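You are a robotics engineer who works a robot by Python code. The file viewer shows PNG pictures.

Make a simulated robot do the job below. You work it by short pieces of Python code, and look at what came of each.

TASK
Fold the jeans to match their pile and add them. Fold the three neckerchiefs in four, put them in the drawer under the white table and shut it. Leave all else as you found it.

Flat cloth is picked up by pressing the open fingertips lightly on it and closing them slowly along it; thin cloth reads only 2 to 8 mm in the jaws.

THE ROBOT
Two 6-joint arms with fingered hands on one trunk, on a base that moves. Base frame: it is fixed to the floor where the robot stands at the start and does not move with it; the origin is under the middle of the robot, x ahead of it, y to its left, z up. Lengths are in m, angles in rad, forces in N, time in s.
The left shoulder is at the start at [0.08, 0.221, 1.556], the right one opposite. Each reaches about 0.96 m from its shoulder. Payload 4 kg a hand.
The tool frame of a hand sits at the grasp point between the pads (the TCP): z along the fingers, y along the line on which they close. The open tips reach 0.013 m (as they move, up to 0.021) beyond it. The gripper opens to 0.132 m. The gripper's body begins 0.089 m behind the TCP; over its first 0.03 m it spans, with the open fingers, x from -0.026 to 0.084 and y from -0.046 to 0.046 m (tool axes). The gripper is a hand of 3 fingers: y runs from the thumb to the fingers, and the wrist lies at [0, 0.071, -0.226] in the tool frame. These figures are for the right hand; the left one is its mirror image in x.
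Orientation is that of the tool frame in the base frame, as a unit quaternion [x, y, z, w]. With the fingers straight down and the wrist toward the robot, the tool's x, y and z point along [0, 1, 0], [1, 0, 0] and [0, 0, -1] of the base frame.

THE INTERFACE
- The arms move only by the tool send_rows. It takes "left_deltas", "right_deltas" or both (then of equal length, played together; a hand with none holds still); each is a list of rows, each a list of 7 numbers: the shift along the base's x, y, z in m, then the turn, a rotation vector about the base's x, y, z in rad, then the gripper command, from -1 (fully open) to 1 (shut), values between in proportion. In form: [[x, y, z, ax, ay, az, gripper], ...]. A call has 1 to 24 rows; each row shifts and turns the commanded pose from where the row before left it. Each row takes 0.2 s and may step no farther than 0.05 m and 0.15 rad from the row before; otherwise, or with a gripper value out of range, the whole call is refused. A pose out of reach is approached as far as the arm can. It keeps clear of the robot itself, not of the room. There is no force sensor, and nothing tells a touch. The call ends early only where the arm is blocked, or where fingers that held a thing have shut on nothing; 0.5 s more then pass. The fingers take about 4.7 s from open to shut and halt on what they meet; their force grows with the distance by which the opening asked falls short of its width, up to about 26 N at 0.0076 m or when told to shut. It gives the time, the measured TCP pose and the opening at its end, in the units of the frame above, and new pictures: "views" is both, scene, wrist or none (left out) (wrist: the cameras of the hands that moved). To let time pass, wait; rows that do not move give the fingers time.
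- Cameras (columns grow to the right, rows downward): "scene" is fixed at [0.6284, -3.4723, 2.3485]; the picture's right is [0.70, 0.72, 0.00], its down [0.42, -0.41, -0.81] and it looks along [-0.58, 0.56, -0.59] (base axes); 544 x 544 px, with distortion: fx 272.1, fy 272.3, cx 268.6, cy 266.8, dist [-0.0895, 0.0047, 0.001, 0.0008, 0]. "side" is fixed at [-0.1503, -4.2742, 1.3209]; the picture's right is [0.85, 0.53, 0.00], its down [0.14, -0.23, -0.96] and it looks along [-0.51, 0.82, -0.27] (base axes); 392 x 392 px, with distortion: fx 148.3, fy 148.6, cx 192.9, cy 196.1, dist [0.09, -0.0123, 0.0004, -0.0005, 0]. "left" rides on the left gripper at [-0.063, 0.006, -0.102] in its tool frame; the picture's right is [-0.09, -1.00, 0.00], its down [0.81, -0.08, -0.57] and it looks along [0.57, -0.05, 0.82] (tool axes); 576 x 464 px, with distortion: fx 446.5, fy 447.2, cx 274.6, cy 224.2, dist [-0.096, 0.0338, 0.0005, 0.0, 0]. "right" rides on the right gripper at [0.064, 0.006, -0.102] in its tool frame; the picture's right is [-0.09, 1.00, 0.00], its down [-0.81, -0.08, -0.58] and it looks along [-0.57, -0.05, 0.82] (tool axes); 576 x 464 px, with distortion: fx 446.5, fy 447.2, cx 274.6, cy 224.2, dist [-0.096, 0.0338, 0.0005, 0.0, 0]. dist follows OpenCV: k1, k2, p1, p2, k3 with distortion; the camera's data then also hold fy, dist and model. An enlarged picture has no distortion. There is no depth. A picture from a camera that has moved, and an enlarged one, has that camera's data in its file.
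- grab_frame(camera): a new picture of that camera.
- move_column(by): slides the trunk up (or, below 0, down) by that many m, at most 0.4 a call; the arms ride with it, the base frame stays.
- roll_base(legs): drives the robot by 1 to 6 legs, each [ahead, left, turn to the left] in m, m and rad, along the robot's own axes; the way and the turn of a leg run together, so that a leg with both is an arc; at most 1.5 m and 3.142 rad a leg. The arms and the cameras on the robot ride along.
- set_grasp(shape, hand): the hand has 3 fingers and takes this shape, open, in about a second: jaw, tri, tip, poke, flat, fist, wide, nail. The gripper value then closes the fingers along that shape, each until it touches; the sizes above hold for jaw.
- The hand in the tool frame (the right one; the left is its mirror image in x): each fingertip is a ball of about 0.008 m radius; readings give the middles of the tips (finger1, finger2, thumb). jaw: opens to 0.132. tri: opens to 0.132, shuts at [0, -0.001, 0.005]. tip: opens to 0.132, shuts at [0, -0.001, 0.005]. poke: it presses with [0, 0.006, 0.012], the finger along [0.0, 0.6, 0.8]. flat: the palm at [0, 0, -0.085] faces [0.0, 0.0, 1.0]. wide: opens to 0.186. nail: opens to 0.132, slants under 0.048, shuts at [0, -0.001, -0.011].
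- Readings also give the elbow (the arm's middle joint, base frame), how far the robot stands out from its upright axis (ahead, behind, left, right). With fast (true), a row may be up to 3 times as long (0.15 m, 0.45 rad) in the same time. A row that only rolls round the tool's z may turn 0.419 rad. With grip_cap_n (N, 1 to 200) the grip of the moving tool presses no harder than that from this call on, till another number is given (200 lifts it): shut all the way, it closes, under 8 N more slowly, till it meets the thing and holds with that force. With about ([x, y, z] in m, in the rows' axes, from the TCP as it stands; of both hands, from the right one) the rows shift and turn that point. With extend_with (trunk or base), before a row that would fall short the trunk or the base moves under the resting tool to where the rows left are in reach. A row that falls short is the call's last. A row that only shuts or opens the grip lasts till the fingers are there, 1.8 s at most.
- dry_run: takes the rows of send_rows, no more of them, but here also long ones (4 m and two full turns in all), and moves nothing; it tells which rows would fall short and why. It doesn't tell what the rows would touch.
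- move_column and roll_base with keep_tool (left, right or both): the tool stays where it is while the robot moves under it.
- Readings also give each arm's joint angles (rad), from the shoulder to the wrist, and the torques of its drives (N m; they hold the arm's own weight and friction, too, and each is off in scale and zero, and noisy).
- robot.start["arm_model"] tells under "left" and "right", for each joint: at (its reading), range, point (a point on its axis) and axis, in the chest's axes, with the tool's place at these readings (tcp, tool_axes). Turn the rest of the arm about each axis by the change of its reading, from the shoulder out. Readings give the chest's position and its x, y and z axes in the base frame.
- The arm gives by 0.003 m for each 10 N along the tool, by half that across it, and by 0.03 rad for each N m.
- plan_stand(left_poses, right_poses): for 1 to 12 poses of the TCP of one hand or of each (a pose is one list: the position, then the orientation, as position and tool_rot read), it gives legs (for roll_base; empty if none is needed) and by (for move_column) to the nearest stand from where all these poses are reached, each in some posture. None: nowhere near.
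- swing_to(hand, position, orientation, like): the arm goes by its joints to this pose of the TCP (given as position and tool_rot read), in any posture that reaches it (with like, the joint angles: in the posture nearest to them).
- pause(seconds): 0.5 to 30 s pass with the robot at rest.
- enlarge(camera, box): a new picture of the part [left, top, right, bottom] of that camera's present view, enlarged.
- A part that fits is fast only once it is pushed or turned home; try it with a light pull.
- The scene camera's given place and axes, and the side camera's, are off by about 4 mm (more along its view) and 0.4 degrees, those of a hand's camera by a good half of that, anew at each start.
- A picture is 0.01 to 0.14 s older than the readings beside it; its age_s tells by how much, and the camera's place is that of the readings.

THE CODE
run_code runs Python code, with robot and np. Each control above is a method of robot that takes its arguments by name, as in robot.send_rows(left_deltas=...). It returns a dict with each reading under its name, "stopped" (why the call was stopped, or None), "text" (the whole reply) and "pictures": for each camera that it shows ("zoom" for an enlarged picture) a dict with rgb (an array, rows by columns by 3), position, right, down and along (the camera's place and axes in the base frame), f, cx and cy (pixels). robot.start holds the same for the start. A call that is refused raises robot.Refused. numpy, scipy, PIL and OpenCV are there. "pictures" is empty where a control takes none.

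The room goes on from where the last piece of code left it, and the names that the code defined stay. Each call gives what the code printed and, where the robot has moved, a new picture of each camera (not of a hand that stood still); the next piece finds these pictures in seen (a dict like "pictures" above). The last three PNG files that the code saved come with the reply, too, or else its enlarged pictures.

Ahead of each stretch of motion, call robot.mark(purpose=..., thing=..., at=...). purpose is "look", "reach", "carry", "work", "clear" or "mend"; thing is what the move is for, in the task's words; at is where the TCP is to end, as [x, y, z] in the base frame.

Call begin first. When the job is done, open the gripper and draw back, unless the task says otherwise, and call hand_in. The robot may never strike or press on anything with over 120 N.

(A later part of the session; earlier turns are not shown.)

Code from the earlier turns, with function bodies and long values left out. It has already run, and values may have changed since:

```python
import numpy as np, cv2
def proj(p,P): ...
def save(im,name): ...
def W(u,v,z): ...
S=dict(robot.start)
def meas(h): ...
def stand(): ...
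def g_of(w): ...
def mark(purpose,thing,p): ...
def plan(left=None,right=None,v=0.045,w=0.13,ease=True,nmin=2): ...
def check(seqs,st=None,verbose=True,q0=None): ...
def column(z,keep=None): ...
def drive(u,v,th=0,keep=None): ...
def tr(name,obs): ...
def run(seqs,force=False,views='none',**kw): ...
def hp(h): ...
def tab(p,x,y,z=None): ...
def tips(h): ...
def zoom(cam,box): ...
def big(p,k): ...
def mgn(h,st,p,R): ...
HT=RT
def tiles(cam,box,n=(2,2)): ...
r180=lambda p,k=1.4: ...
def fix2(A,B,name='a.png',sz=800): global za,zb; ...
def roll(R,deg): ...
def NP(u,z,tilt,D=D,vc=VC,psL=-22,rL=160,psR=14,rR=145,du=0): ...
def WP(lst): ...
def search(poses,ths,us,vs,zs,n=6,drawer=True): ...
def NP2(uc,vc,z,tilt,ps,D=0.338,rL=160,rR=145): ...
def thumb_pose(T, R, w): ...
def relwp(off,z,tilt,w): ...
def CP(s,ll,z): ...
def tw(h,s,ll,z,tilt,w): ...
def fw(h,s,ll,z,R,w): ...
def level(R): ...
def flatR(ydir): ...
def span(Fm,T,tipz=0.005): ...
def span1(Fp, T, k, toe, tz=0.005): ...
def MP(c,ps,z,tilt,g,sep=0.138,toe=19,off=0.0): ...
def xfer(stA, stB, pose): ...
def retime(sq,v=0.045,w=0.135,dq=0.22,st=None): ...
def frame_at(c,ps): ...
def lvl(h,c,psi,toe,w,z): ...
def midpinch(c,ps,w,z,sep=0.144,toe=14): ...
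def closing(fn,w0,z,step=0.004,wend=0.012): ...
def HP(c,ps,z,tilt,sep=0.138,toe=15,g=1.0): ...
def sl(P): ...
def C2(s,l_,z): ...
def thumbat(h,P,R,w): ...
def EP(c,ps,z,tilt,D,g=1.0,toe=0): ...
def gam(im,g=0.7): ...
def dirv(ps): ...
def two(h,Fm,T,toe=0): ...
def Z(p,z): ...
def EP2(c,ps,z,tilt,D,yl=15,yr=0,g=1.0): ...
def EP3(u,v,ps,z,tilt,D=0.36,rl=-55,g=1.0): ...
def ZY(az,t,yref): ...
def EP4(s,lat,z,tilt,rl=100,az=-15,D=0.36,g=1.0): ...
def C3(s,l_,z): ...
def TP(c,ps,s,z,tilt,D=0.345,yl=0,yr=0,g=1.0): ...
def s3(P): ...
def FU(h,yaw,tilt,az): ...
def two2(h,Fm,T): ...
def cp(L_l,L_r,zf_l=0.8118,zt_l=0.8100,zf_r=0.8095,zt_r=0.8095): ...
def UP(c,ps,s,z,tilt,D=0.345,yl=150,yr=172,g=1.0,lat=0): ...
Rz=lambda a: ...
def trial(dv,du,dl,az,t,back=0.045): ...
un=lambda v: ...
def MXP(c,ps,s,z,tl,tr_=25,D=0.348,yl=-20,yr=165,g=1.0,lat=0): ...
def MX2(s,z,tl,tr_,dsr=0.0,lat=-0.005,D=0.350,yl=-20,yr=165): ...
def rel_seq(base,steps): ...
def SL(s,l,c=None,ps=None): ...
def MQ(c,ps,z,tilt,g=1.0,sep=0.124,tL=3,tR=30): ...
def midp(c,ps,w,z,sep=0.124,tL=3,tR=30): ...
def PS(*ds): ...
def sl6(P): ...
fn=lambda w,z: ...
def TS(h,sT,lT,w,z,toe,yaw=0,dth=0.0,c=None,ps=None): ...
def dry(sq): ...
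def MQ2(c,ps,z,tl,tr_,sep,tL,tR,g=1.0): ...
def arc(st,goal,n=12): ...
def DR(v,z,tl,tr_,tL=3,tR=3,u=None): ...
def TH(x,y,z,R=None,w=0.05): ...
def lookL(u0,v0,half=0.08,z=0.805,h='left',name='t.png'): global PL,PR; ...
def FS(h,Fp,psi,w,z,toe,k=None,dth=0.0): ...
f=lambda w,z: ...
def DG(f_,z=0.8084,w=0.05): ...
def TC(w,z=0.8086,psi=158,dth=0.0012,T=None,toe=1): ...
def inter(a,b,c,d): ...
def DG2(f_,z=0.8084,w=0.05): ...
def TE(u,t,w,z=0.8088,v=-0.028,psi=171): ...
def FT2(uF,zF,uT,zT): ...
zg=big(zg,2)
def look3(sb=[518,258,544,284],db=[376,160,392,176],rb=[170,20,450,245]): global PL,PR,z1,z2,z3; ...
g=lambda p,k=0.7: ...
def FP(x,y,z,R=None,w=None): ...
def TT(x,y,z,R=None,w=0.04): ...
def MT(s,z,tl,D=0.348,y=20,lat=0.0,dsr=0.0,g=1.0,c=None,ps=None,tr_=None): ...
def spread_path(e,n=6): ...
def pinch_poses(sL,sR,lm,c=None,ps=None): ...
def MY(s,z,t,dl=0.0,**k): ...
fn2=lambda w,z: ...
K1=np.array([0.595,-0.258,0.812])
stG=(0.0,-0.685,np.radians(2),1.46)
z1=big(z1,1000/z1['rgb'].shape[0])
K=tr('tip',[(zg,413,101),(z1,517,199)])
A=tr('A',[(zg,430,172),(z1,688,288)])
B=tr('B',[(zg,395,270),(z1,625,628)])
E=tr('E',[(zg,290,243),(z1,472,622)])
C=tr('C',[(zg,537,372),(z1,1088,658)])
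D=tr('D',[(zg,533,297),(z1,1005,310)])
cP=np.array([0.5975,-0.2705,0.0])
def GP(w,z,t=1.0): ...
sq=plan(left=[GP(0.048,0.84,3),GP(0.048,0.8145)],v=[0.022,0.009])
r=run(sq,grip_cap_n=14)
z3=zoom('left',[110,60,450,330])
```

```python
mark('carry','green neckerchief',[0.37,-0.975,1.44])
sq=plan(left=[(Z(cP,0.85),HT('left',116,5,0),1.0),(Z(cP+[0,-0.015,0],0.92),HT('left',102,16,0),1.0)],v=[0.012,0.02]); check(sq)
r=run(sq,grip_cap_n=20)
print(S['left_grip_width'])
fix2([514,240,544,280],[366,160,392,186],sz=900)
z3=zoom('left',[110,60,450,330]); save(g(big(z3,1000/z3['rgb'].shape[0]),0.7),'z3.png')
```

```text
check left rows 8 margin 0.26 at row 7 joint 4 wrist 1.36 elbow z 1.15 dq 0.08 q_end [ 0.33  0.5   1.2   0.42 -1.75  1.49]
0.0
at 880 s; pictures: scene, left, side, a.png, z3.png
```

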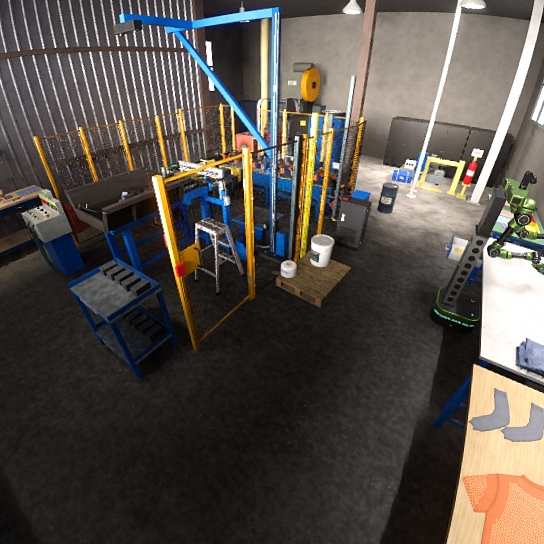

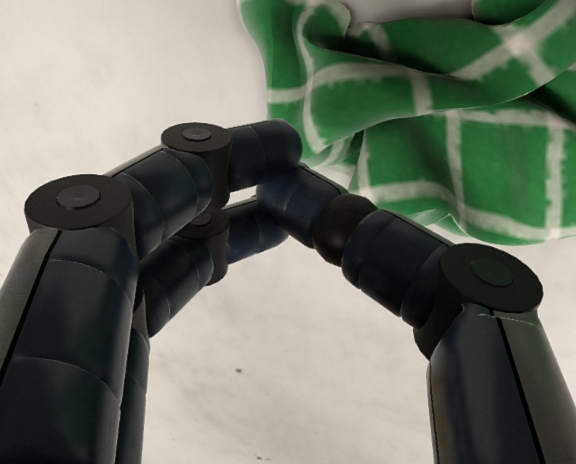

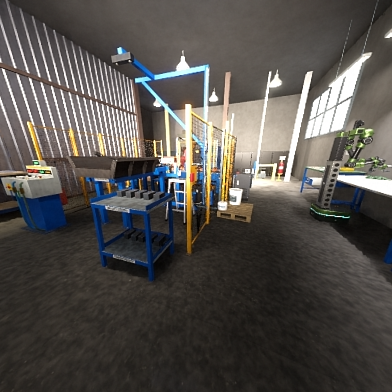

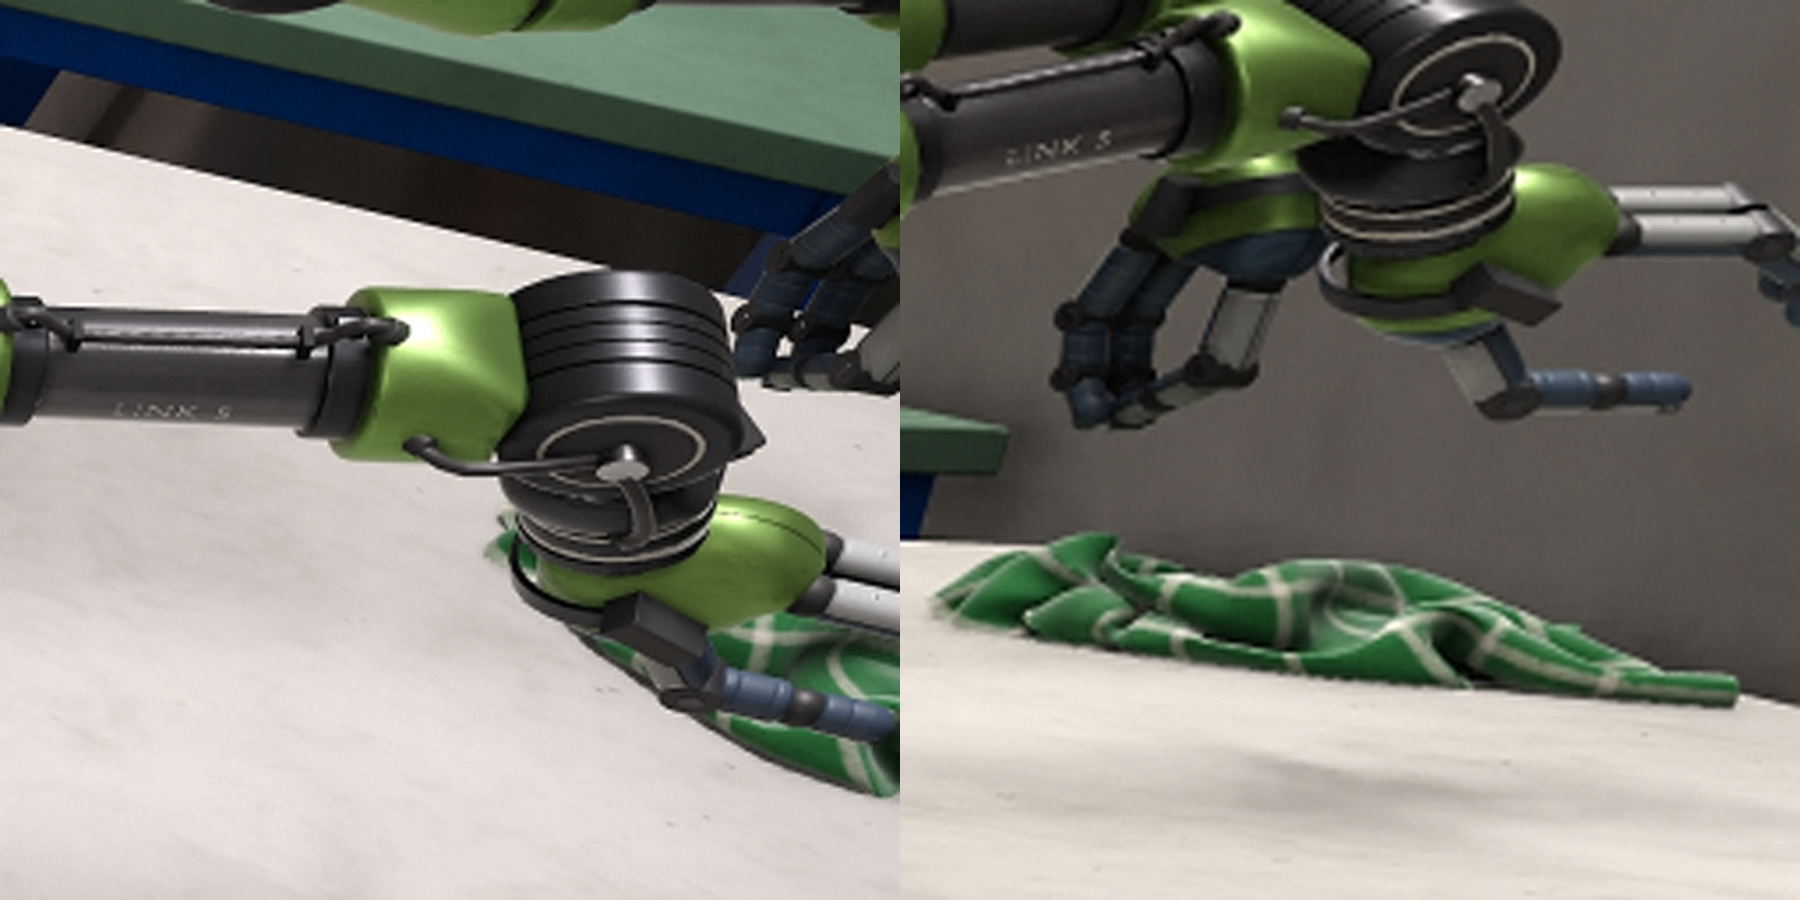

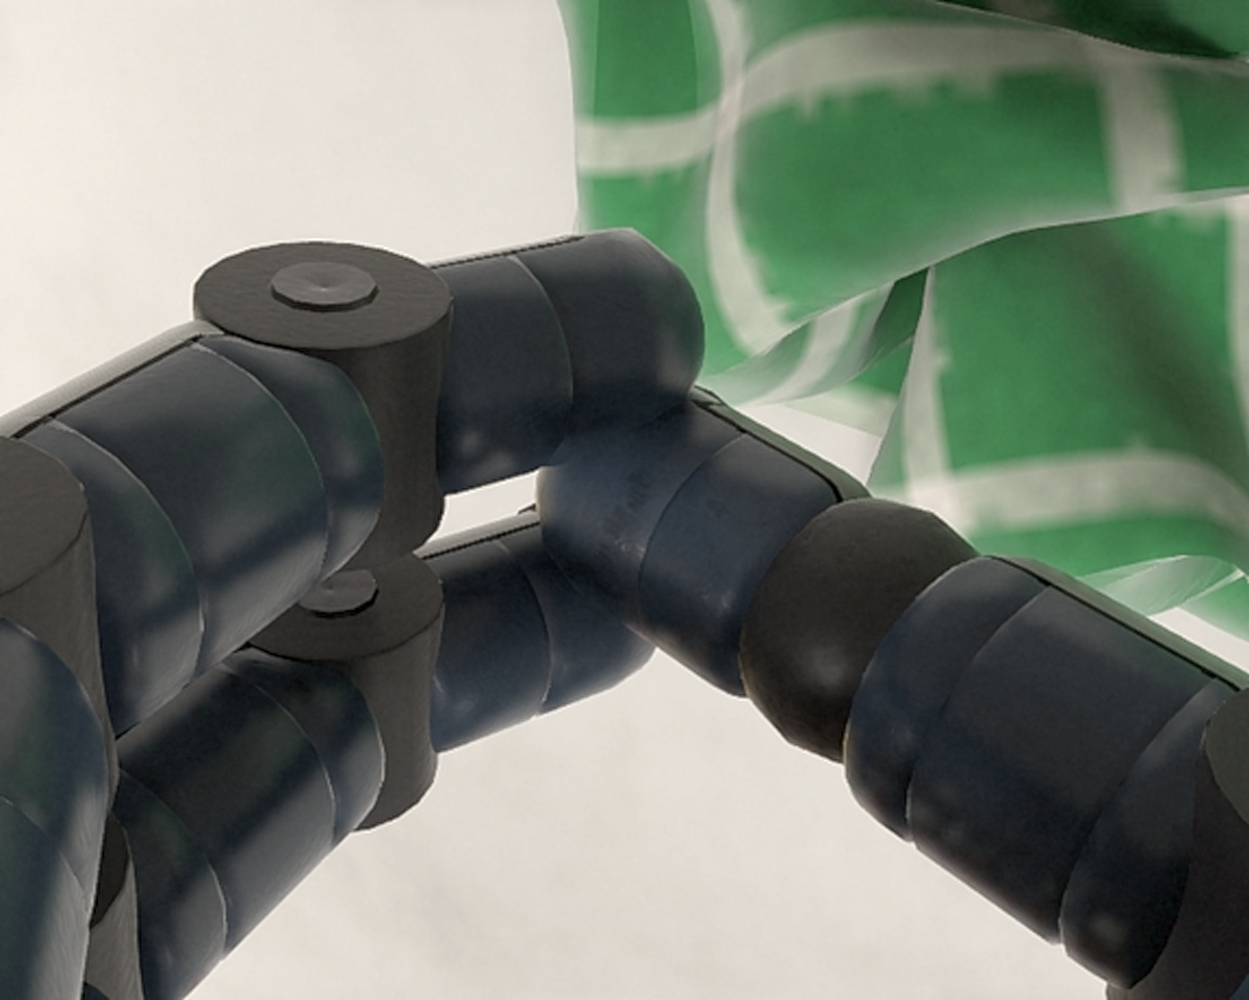

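```python
PL=hp('left'); P2=big(zoom('left',[220,0,576,260]),2)
im=g(P2,0.75).copy()
for n,X in dict(B=B,C=C,A=A,E=E,D=D,K=K,X=np.array([0.5682,-0.314,0.8416])).items():
    uv=proj(P2,W(*X)); cv2.circle(im,tuple(uv.round().astype(int).tolist()),5,(255,0,0),2); cv2.putText(im,n,(int(uv[0])+6,int(uv[1])),0,0.8,(255,0,0),2)
save(im,'z3.png')
for psi in (60,75,90):
    print(psi,[round(float(mgn('left',stand(),np.array([0.597,-0.297,z]),HT('left',psi,t,0))[0]),2) for z,t in ((0.82,4),(0.82,10),(0.86,10),(0.86,16))])
```

```text
60 [-9.0, 0.29, 0.15, 0.18]
75 [0.13, 0.35, 0.22, 0.26]
90 [0.29, 0.41, 0.32, 0.35]
at 880 s; pictures: z3.png
```

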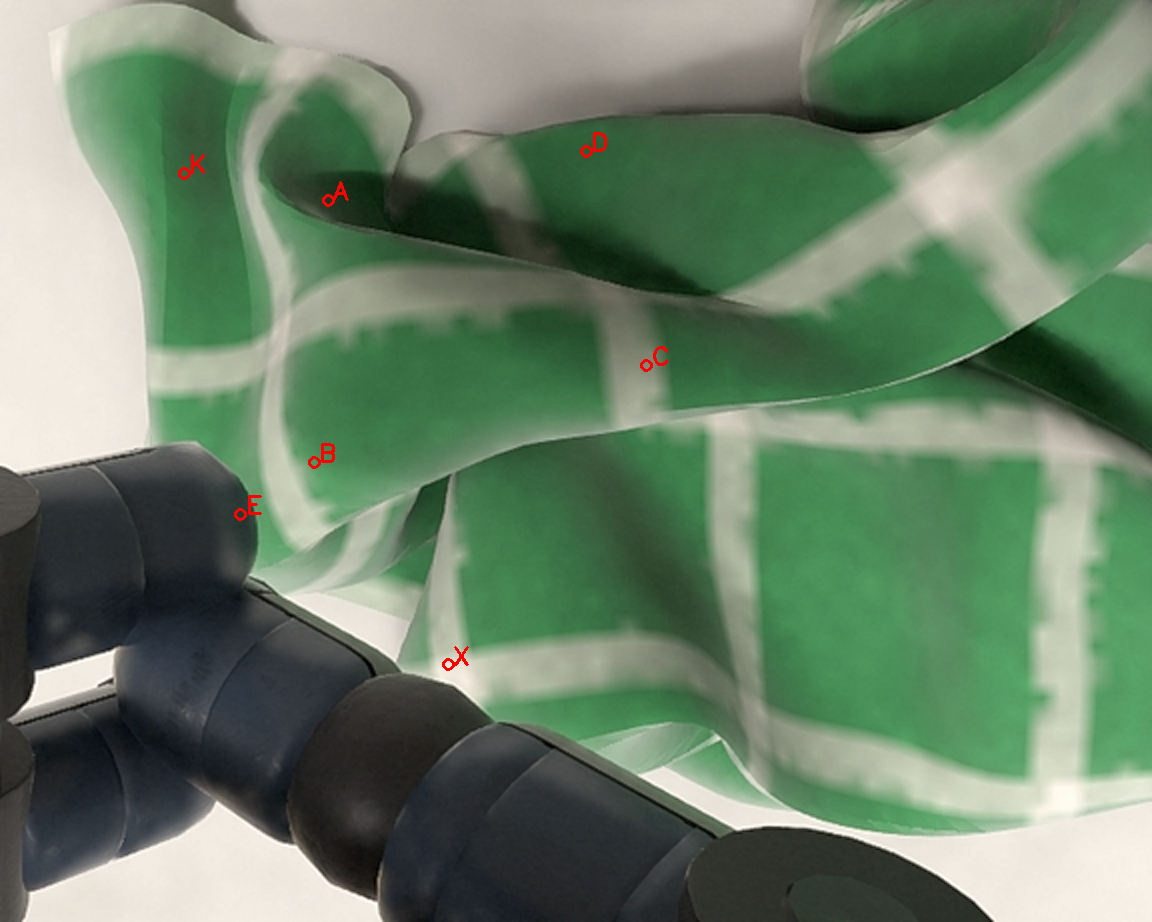

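```python
for n,p,z in [('K',(55,35),0.808),('A',(300,68),0.82),('B',(280,335),0.83),('kink',(400,180),0.808),('C',(620,290),0.835),('D',(470,140),0.812),('E',(150,372),0.812)]: print(n,tab(P2,*p,z).round(3))
mark('mend','green neckerchief',[0.612,-0.268,0.816])
sq=plan(left=[(np.array([0.607,-0.266,0.872]),HT('left',102,8,0),g_of(0.058))],v=0.014); sq['left']+=[sq['left'][-1]]*2; check(sq)
r=run(sq)
P3=big(zoom('left',[160,0,516,260]),2); save(g(P3,0.75),'z3.png'); print(S['left_grip_width'])
```

```text
K [ 0.62  -0.225  0.808]
A [ 0.63  -0.263  0.82 ]
B [ 0.599 -0.274  0.83 ]
kink [ 0.619 -0.28   0.808]
C [ 0.623 -0.312  0.835]
D [ 0.628 -0.287  0.812]
E [ 0.58  -0.254  0.812]
check left rows 7 margin 0.28 at row 0 joint 4 wrist 1.62 elbow z 1.15 dq 0.09 q_end [ 0.41  0.6   0.89  0.54 -1.62  1.34]
0.0577
at 882 s; pictures: scene, left, side, z3.png
```

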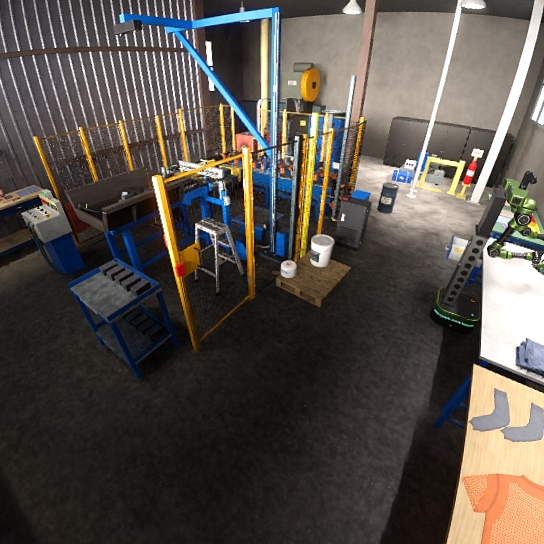

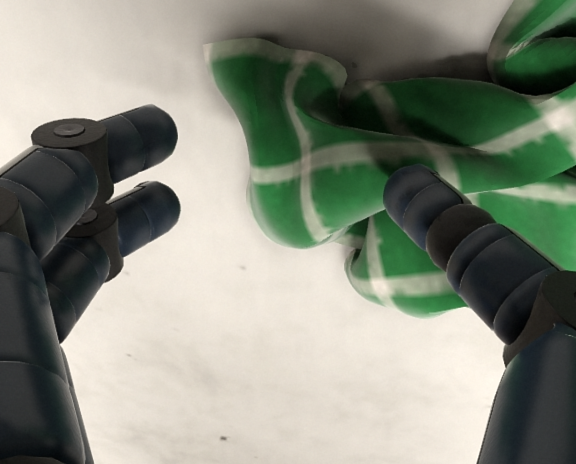

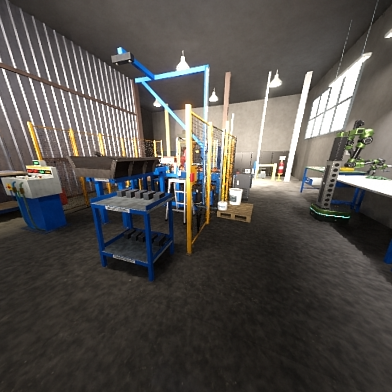

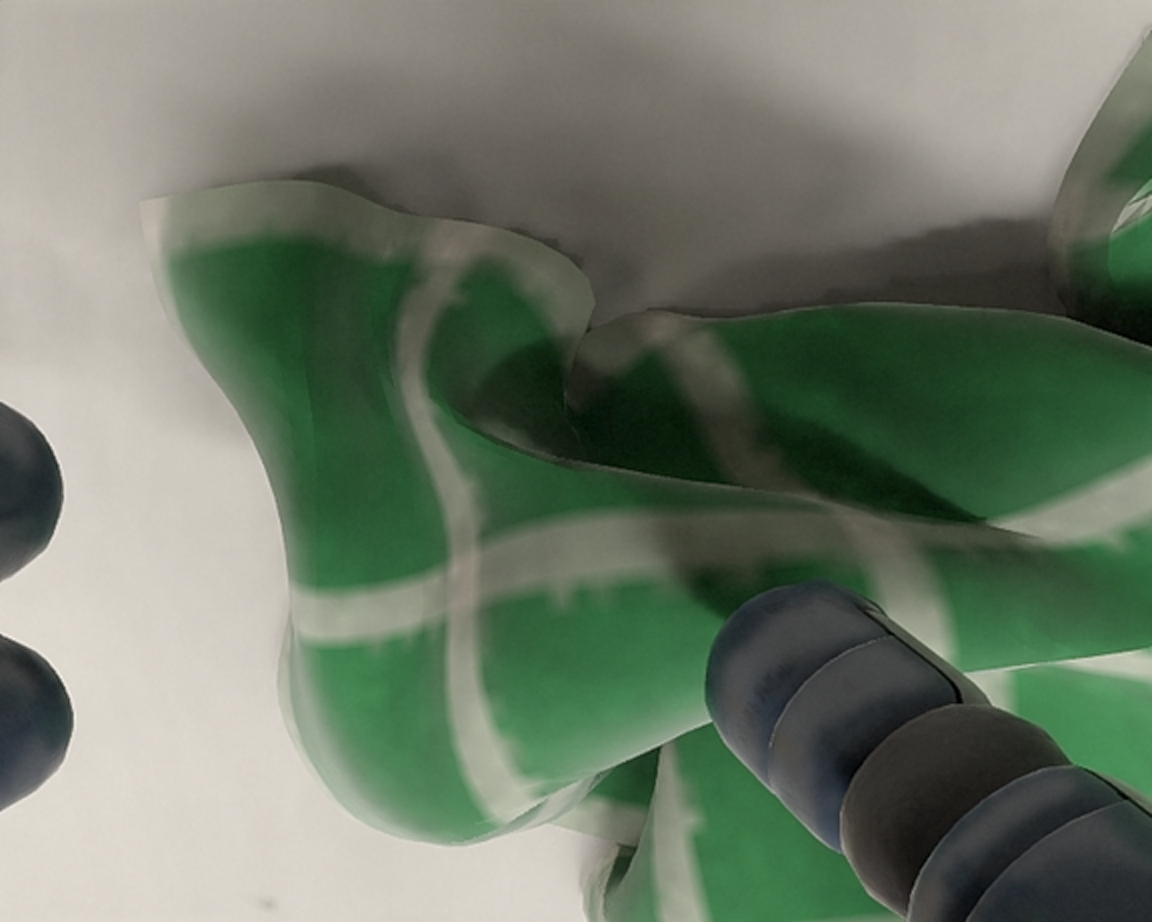

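```python
K=tr('tip',[(P2,51,33),(P3,141,202)])
A=tr('A',[(P2,300,67),(P3,455,243)])
B=tr('B',[(P2,281,338),(P3,462,580)])
E=tr('E',[(P2,148,372),(P3,292,615)])
D=tr('D',[(P2,472,143),(P3,665,330)])
C=tr('C',[(P2,622,290),(P3,850,525)])
kk=tr('kink',[(P2,412,115),(P3,595,303)])
mid=tr('mid',[(P2,160,5),(P3,295,181)])
for n,a,b_ in [('KA',K,A),('AB',A,B),('BE',B,E),('BC',B,C),('AD',A,D),('KE',K,E)]: print(n,np.linalg.norm(a-b_).round(4))
z3=zoom('left',[190,25,290,115]); save(g(big(z3,1200/z3['rgb'].shape[1]),0.7),'z3.png')
fix2([528,256,540,268],[370,170,380,180],sz=900)
```

```text
tip [ 0.6188 -0.2231  0.803 ] [0.0001, 0.0001]
A [ 0.6271 -0.2604  0.8041] [0.0, 0.0]
B [ 0.5985 -0.2737  0.8291] [0.0001, 0.0001]
E [ 0.585  -0.2563  0.826 ] [0.0002, 0.0002]
D [ 0.6264 -0.2873  0.8052] [0.0001, 0.0001]
C [ 0.6187 -0.3134  0.8222] [0.0012, 0.0012]
kink [ 0.6273 -0.2781  0.8078] [0.0002, 0.0002]
mid [ 0.6302 -0.2416  0.8162] [0.0004, 0.0004]
KA 0.0383
AB 0.0403
BE 0.0222
BC 0.0451
AD 0.0269
KE 0.0526
at 882 s; pictures: z3.png, a.png
```

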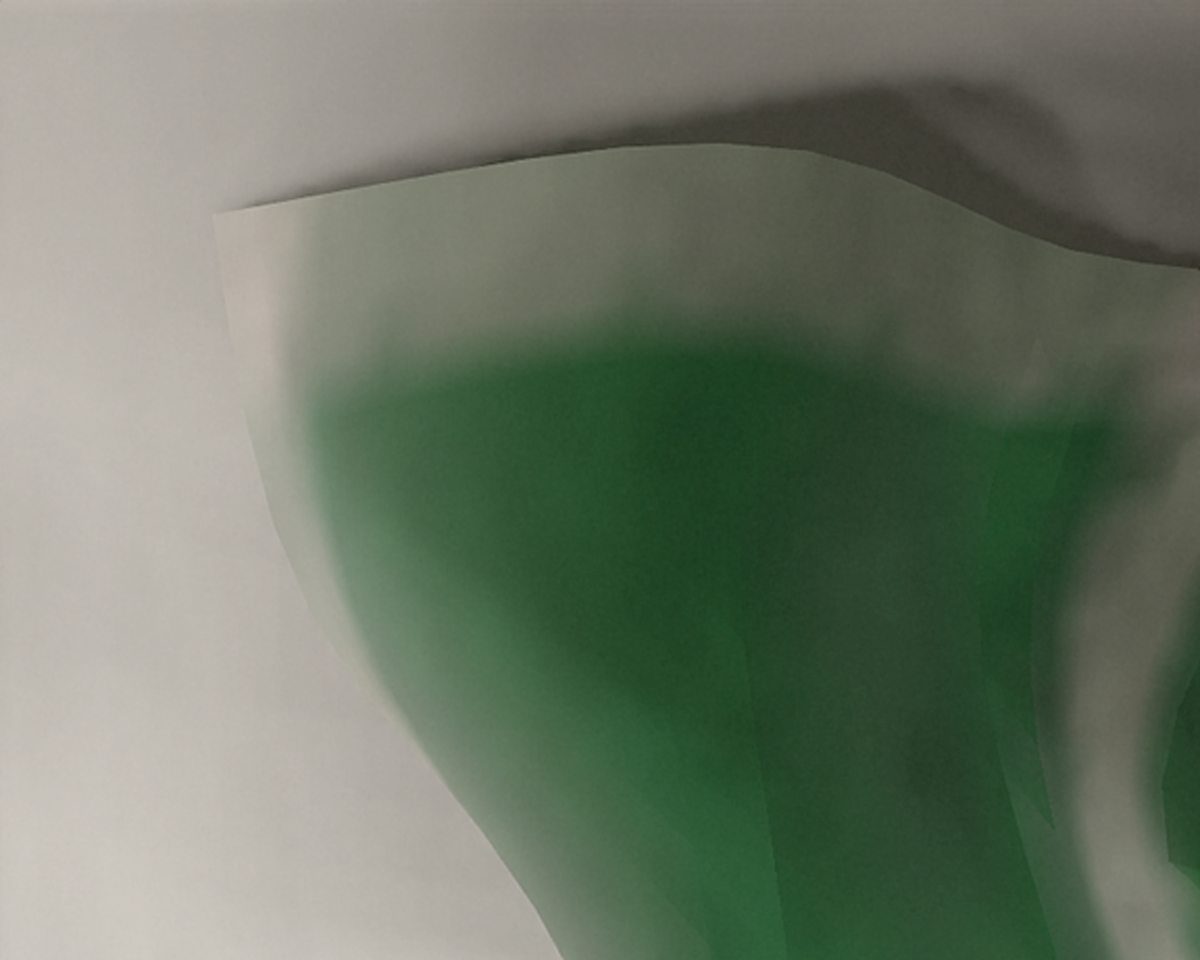

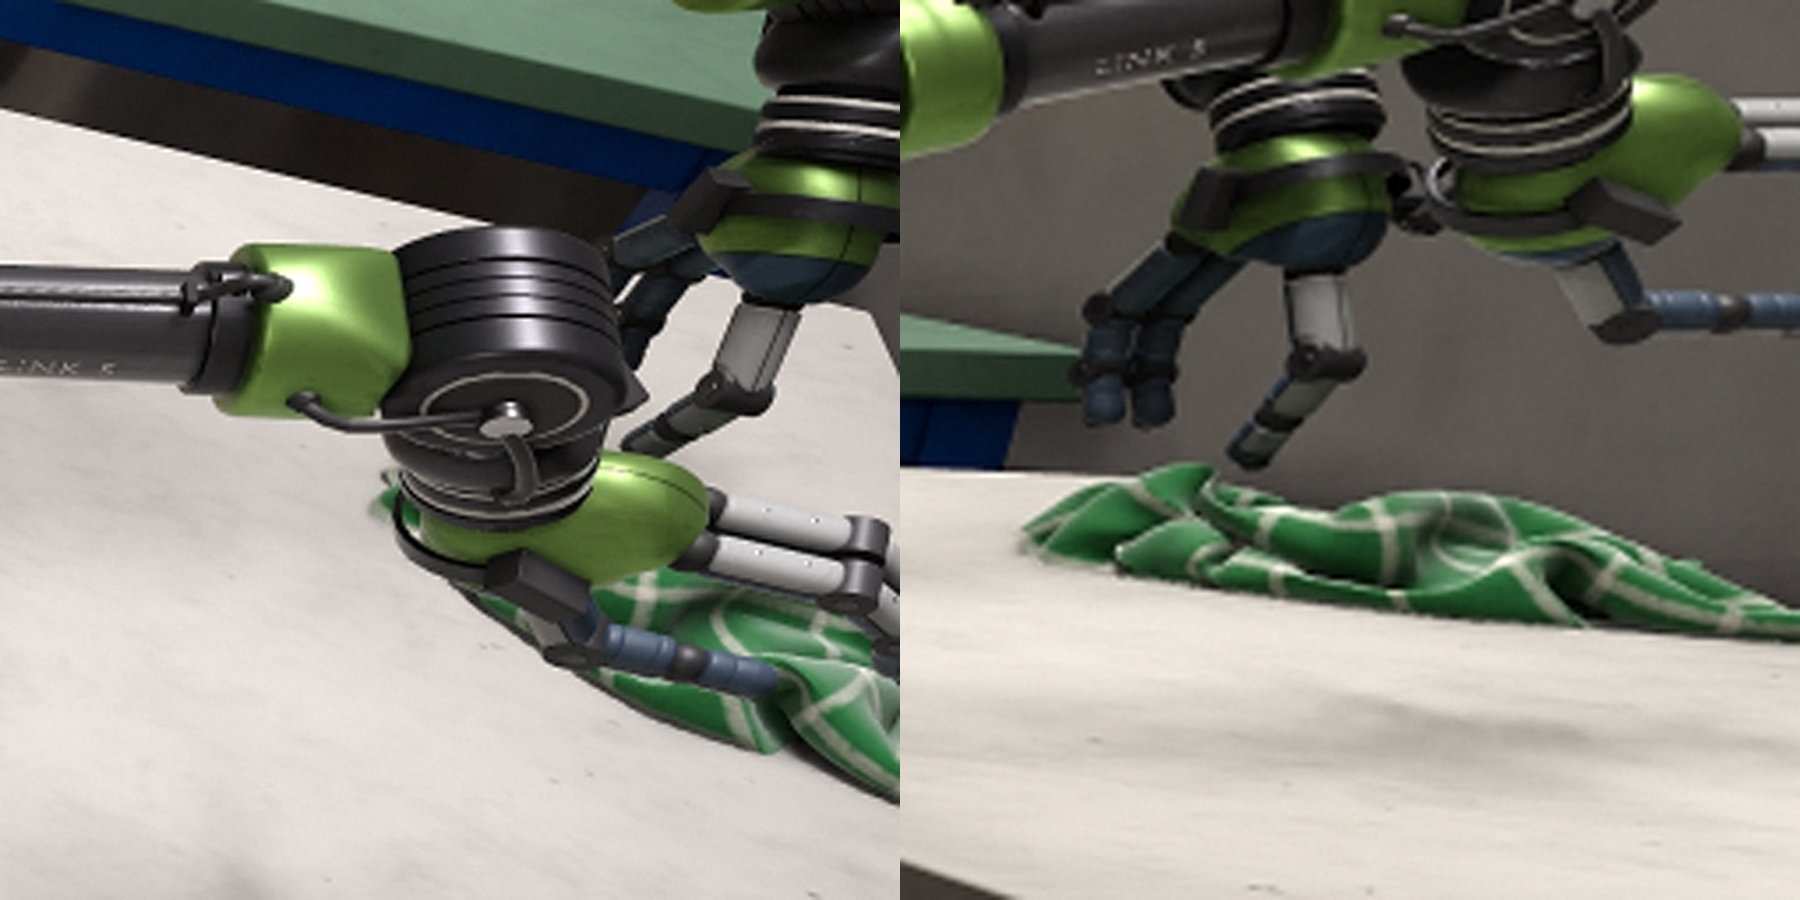

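```python
st=stand()
for zc in (1.46,1.50,1.54):
  for psi in (175,185,195):
    o=[]
    for t in (5,15,25,32):
        for toe in (0,):
            R=HT('left',psi,t,toe); p=thumb_pose([0.648,-0.236,0.8115],R,0.04); m,q=mgn('left',st[:3]+(zc,),p,R)
            o.append((t,round(float(m),2),None if q is None else q.round(2).tolist()))
    print(zc,psi,o)
```

```text
1.46 175 [(5, 0.46, [0.43, 0.54, 0.81, 0.4, -0.85, 2.41]), (15, 0.15, [0.4, 0.73, 0.5, 0.27, -0.87, 2.5]), (25, -9.0, None), (32, -9.0, None)]
1.46 185 [(5, 0.34, [0.41, 0.52, 0.85, 0.27, -0.81, 2.67]), (15, 0.19, [0.39, 0.71, 0.54, 0.18, -0.84, 2.73]), (25, -9.0, None), (32, -9.0, None)]
1.46 195 [(5, 0.06, [0.39, 0.51, 0.87, 0.12, -0.78, 2.94]), (15, 0.03, [0.37, 0.7, 0.56, 0.08, -0.83, 2.97]), (25, -9.0, None), (32, -9.0, None)]
1.5 175 [(5, 0.14, [0.43, 0.65, 0.49, 0.5, -0.67, 2.28]), (15, -9.0, None), (25, -9.0, None), (32, -9.0, None)]
1.5 185 [(5, 0.22, [0.41, 0.61, 0.57, 0.34, -0.62, 2.58]), (15, -9.0, None), (25, -9.0, None), (32, -9.0, None)]
1.5 195 [(5, 0.1, [0.39, 0.59, 0.61, 0.15, -0.6, 2.9]), (15, -9.0, None), (25, -9.0, None), (32, -9.0, None)]
1.54 175 [(5, -9.0, None), (15, -9.0, None), (25, -9.0, None), (32, -9.0, None)]
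1.54 185 [(5, -9.0, None), (15, -9.0, None), (25, -9.0, None), (32, -9.0, None)]
1.54 195 [(5, -9.0, None), (15, -9.0, None), (25, -9.0, None), (32, -9.0, None)]
at 882 s; pictures: none, as the robot has not moved
```

```python
RG=HT('left',186,23,0)
def TG(x,y,z,w=0.05,R=None):
    R=RG if R is None else R
    return (thumb_pose([x,y,z],R,w),R,g_of(w))
for zc in (1.41,1.39,1.37):
    print(zc,[(lambda a:(round(float(a[0]),2),None if a[1] is None else a[1].round(2).tolist()))(mgn('left',st[:3]+(zc,),*p[:2])) for p in (TG(0.646,-0.235,0.8116),TG(0.612,-0.248,0.817,0.004))])
zc=1.39; dzc=st[3]-zc
pre=TG(0.648,-0.234,0.828); preh=(pre[0]+[0,0,dzc],pre[1],pre[2])
sq=retime(plan(left=[preh],v=0.03),v=0.03); check(sq); print(dry(sq),len(sq['left']))
print(np.round(tips('right'),3), S['left_elbow'],S['right_elbow'])
```

```text
1.41 [(0.18, [0.37, 0.76, 0.63, 0.09, -1.1, 2.82]), (0.17, [0.36, 0.67, 0.77, 0.09, -1.16, 2.84])]
1.39 [(0.17, [0.37, 0.73, 0.74, 0.09, -1.19, 2.83]), (0.16, [0.36, 0.66, 0.86, 0.09, -1.23, 2.84])]
1.37 [(0.16, [0.37, 0.71, 0.83, 0.09, -1.26, 2.84]), (0.15, [0.36, 0.64, 0.94, 0.08, -1.3, 2.85])]
check left rows 12 margin 0.17 at row 11 joint 5 wrist 1.24 elbow z 1.17 dq 0.14 q_end [ 0.37  0.72  0.8   0.09 -1.24  2.84]
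[] 12
[[ 0.536 -0.823  1.04 ]
 [ 0.535 -0.843  1.029]
 [ 0.513 -0.809  0.988]] [0.843, 0.006, 1.168] [0.667, -0.587, 1.093]
at 882 s; pictures: scene, side
```

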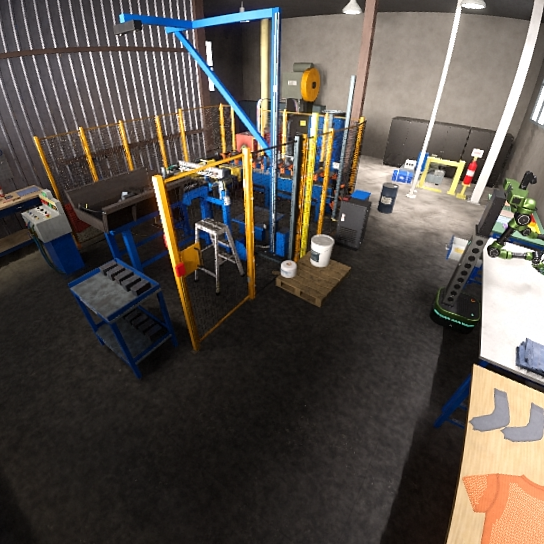

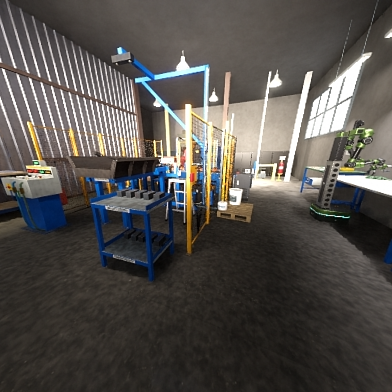

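```python
zc=1.41; dzc=st[3]-zc
preh=(pre[0]+[0,0,dzc],pre[1],pre[2])
sq=retime(plan(left=[preh],v=0.03),v=0.03); check(sq)
mark('reach','green neckerchief',TG(0.612,-0.248,0.817,0.004)[0])
r=run(sq); r=column(zc)
sq=plan(left=[TG(0.647,-0.2345,0.8125)],v=0.008); r=run(sq)
print(np.round(tips('left'),4))
P4=big(zoom('left',[130,40,490,330]),2); im=g(P4,0.7).copy()
for n,X in dict(K=K,A=A,B=B,E=E,m=mid).items():
    uv=proj(P4,W(*X)); cv2.circle(im,tuple(uv.round().astype(int).tolist()),5,(255,0,0),2); cv2.putText(im,n,(int(uv[0])+6,int(uv[1])),0,0.8,(255,0,0),2)
save(im,'z3.png')
```

```text
check left rows 12 margin 0.17 at row 11 joint 5 wrist 1.16 elbow z 1.17 dq 0.14 q_end [ 0.37  0.74  0.7   0.09 -1.16  2.83]
[[ 0.5839 -0.2291  0.8363]
 [ 0.5866 -0.2529  0.8354]
 [ 0.6473 -0.2345  0.8108]]
at 887 s; pictures: scene, right, left, side, z3.png
```

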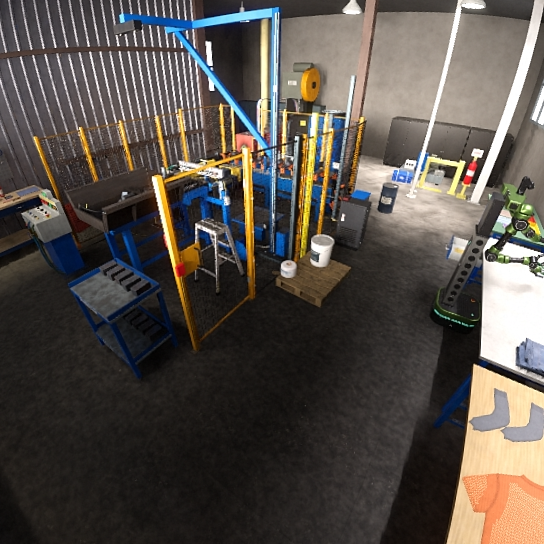

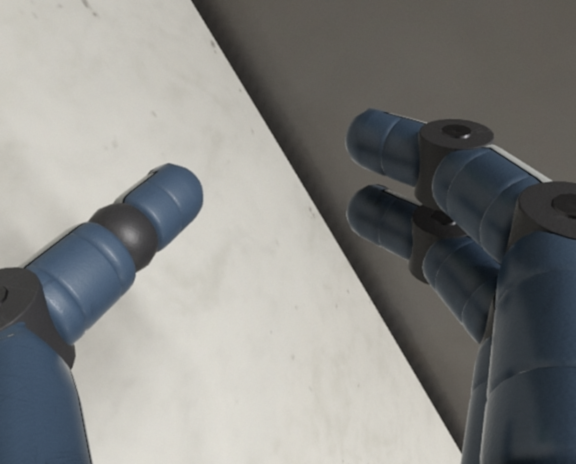

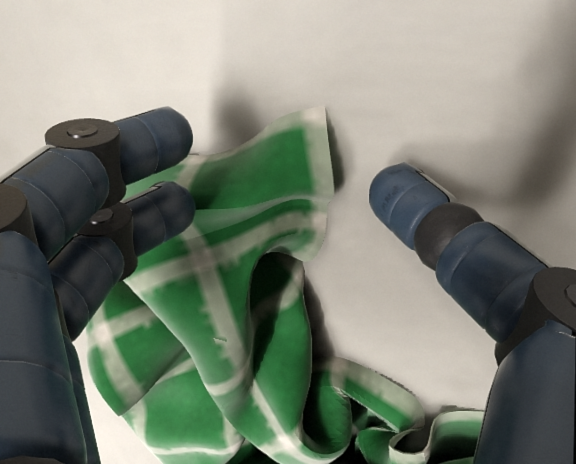

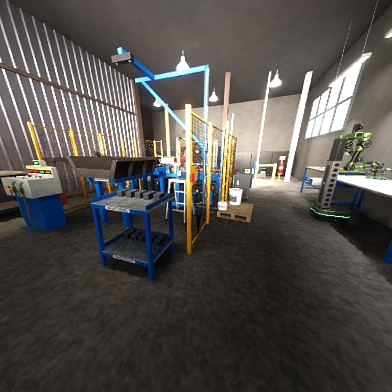

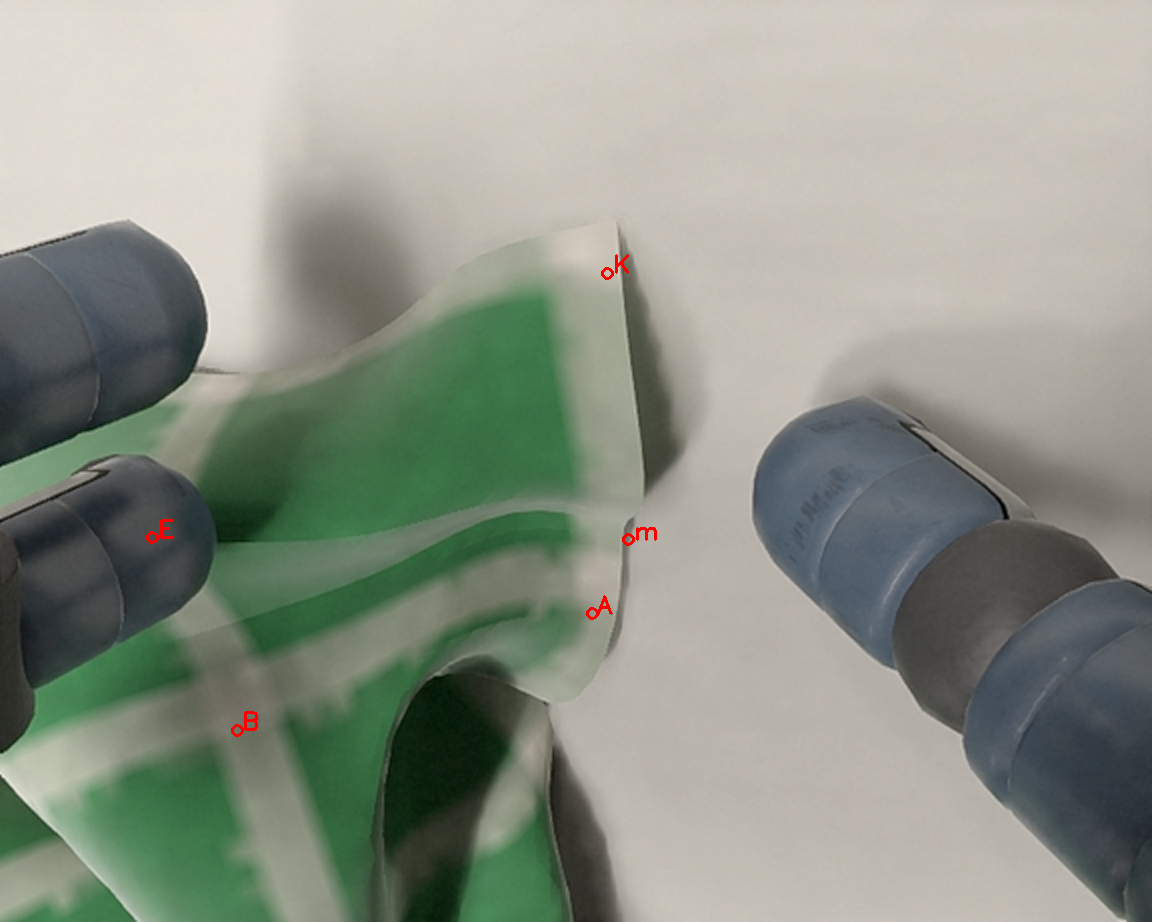

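```python
K=tr('tip',[(P4,615,222),(P3,141,202)])
A=tr('A',[(P4,598,575),(P3,455,243)])
B=tr('B',[(P4,235,695),(P3,462,580)])
for a,b_ in [((640,440),(250,184)),((643,480),(295,181)),((643,495),(320,184)),((636,515),(350,196))]:
    tr('edge',[(P4,)+a,(P3,)+b_])
T=tips('left')[2]; print(T.round(4),proj(P4,W(*T)).round())
```

```text
tip [ 0.6164 -0.2213  0.7948] [0.0, 0.0]
A [ 0.6254 -0.2604  0.7969] [0.0001, 0.0001]
B [ 0.5956 -0.2741  0.824 ] [0.0003, 0.0003]
edge [ 0.6269 -0.236   0.8081] [0.0004, 0.0004]
edge [ 0.6284 -0.2407  0.8069] [0.0002, 0.0002]
edge [ 0.6286 -0.2434  0.8051] [0.0002, 0.0002]
edge [ 0.6282 -0.2469  0.8035] [0.0003, 0.0003]
[ 0.6473 -0.2345  0.8108] [840. 517.]
at 887 s; pictures: none, as the robot has not moved
```

```python
rows=[TG(0.641,-0.2365,0.8125),TG(0.635,-0.2382,0.8124),TG(0.629,-0.2398,0.8124),TG(0.623,-0.2415,0.8124),TG(0.618,-0.2432,0.8126)]
r=run({'left':rows})
print(np.round(tips('left'),4))
P5=big(zoom('left',[130,40,490,330]),2); save(g(P5,0.7),'z3.png')
```

```text
[[ 0.5549 -0.2384  0.8367]
 [ 0.5576 -0.2622  0.8358]
 [ 0.6184 -0.2438  0.8113]]
at 888 s; pictures: scene, left, side, z3.png
```

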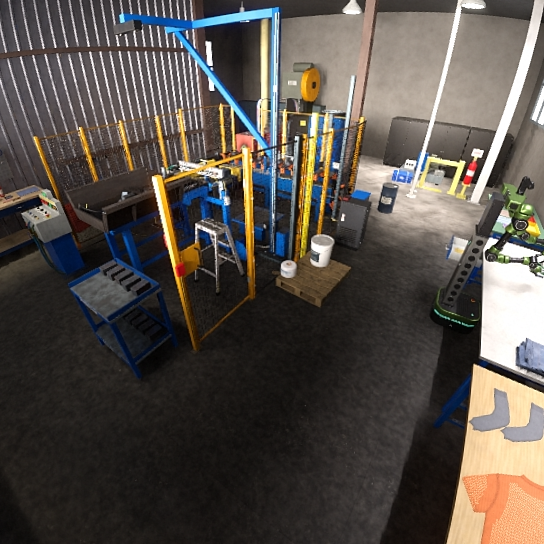

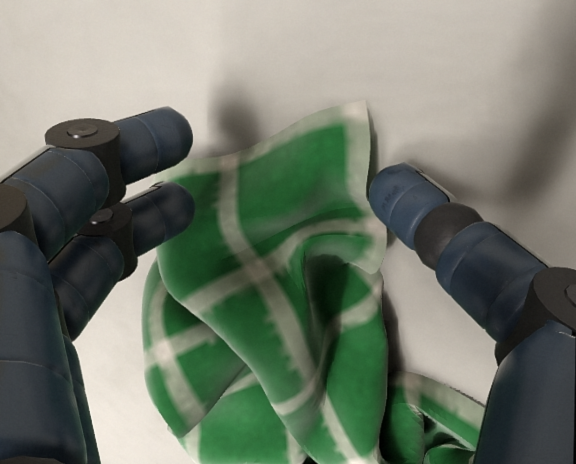

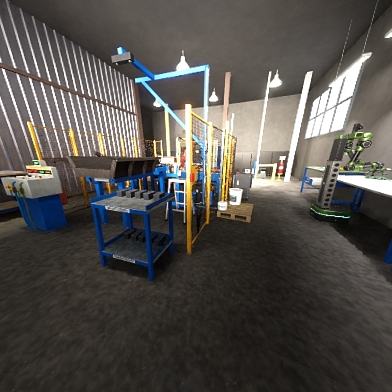

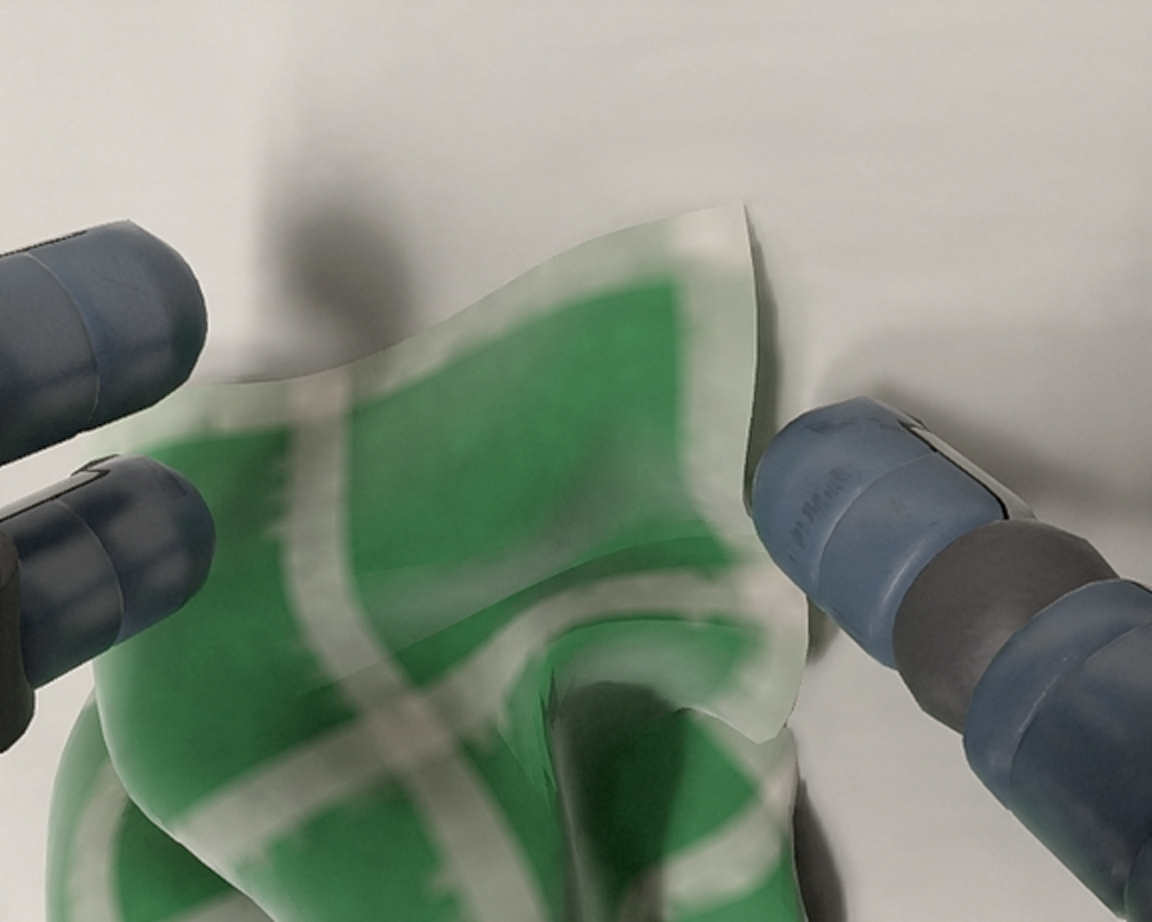

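```python
def TG2(w,t,z=0.8100,psi=189): return TG(0.6175,-0.2445,z,w,HT('left',psi,t,0))
sq=plan(left=[TG2(0.044,14,0.812,187.5),TG2(0.041,6,0.811,188.5),TG2(0.040,1.2)],v=0.006,w=0.08)
sq['left']+=[TG2(w,1.2+(0.04-w)*30) for w in (0.040,0.036,0.032,0.028,0.024,0.020,0.016)]
check(sq)
r=run(sq,grip_cap_n=15)
print(S['left_grip_width'],np.round(tips('left'),4))
P5=big(zoom('left',[130,40,490,330]),2); save(g(P5,0.7),'z3.png')
```

```text
check left rows 13 margin 0.17 at row 1 joint 5 wrist 0.95 elbow z 1.07 dq 0.10 q_end [ 0.41  0.37  1.22  0.21 -0.95  2.8 ]
0.0108 [[ 0.5874 -0.2372  0.8103]
 [ 0.5906 -0.2616  0.8105]
 [ 0.6114 -0.246   0.8106]]
at 892 s; pictures: scene, left, side, z3.png
```

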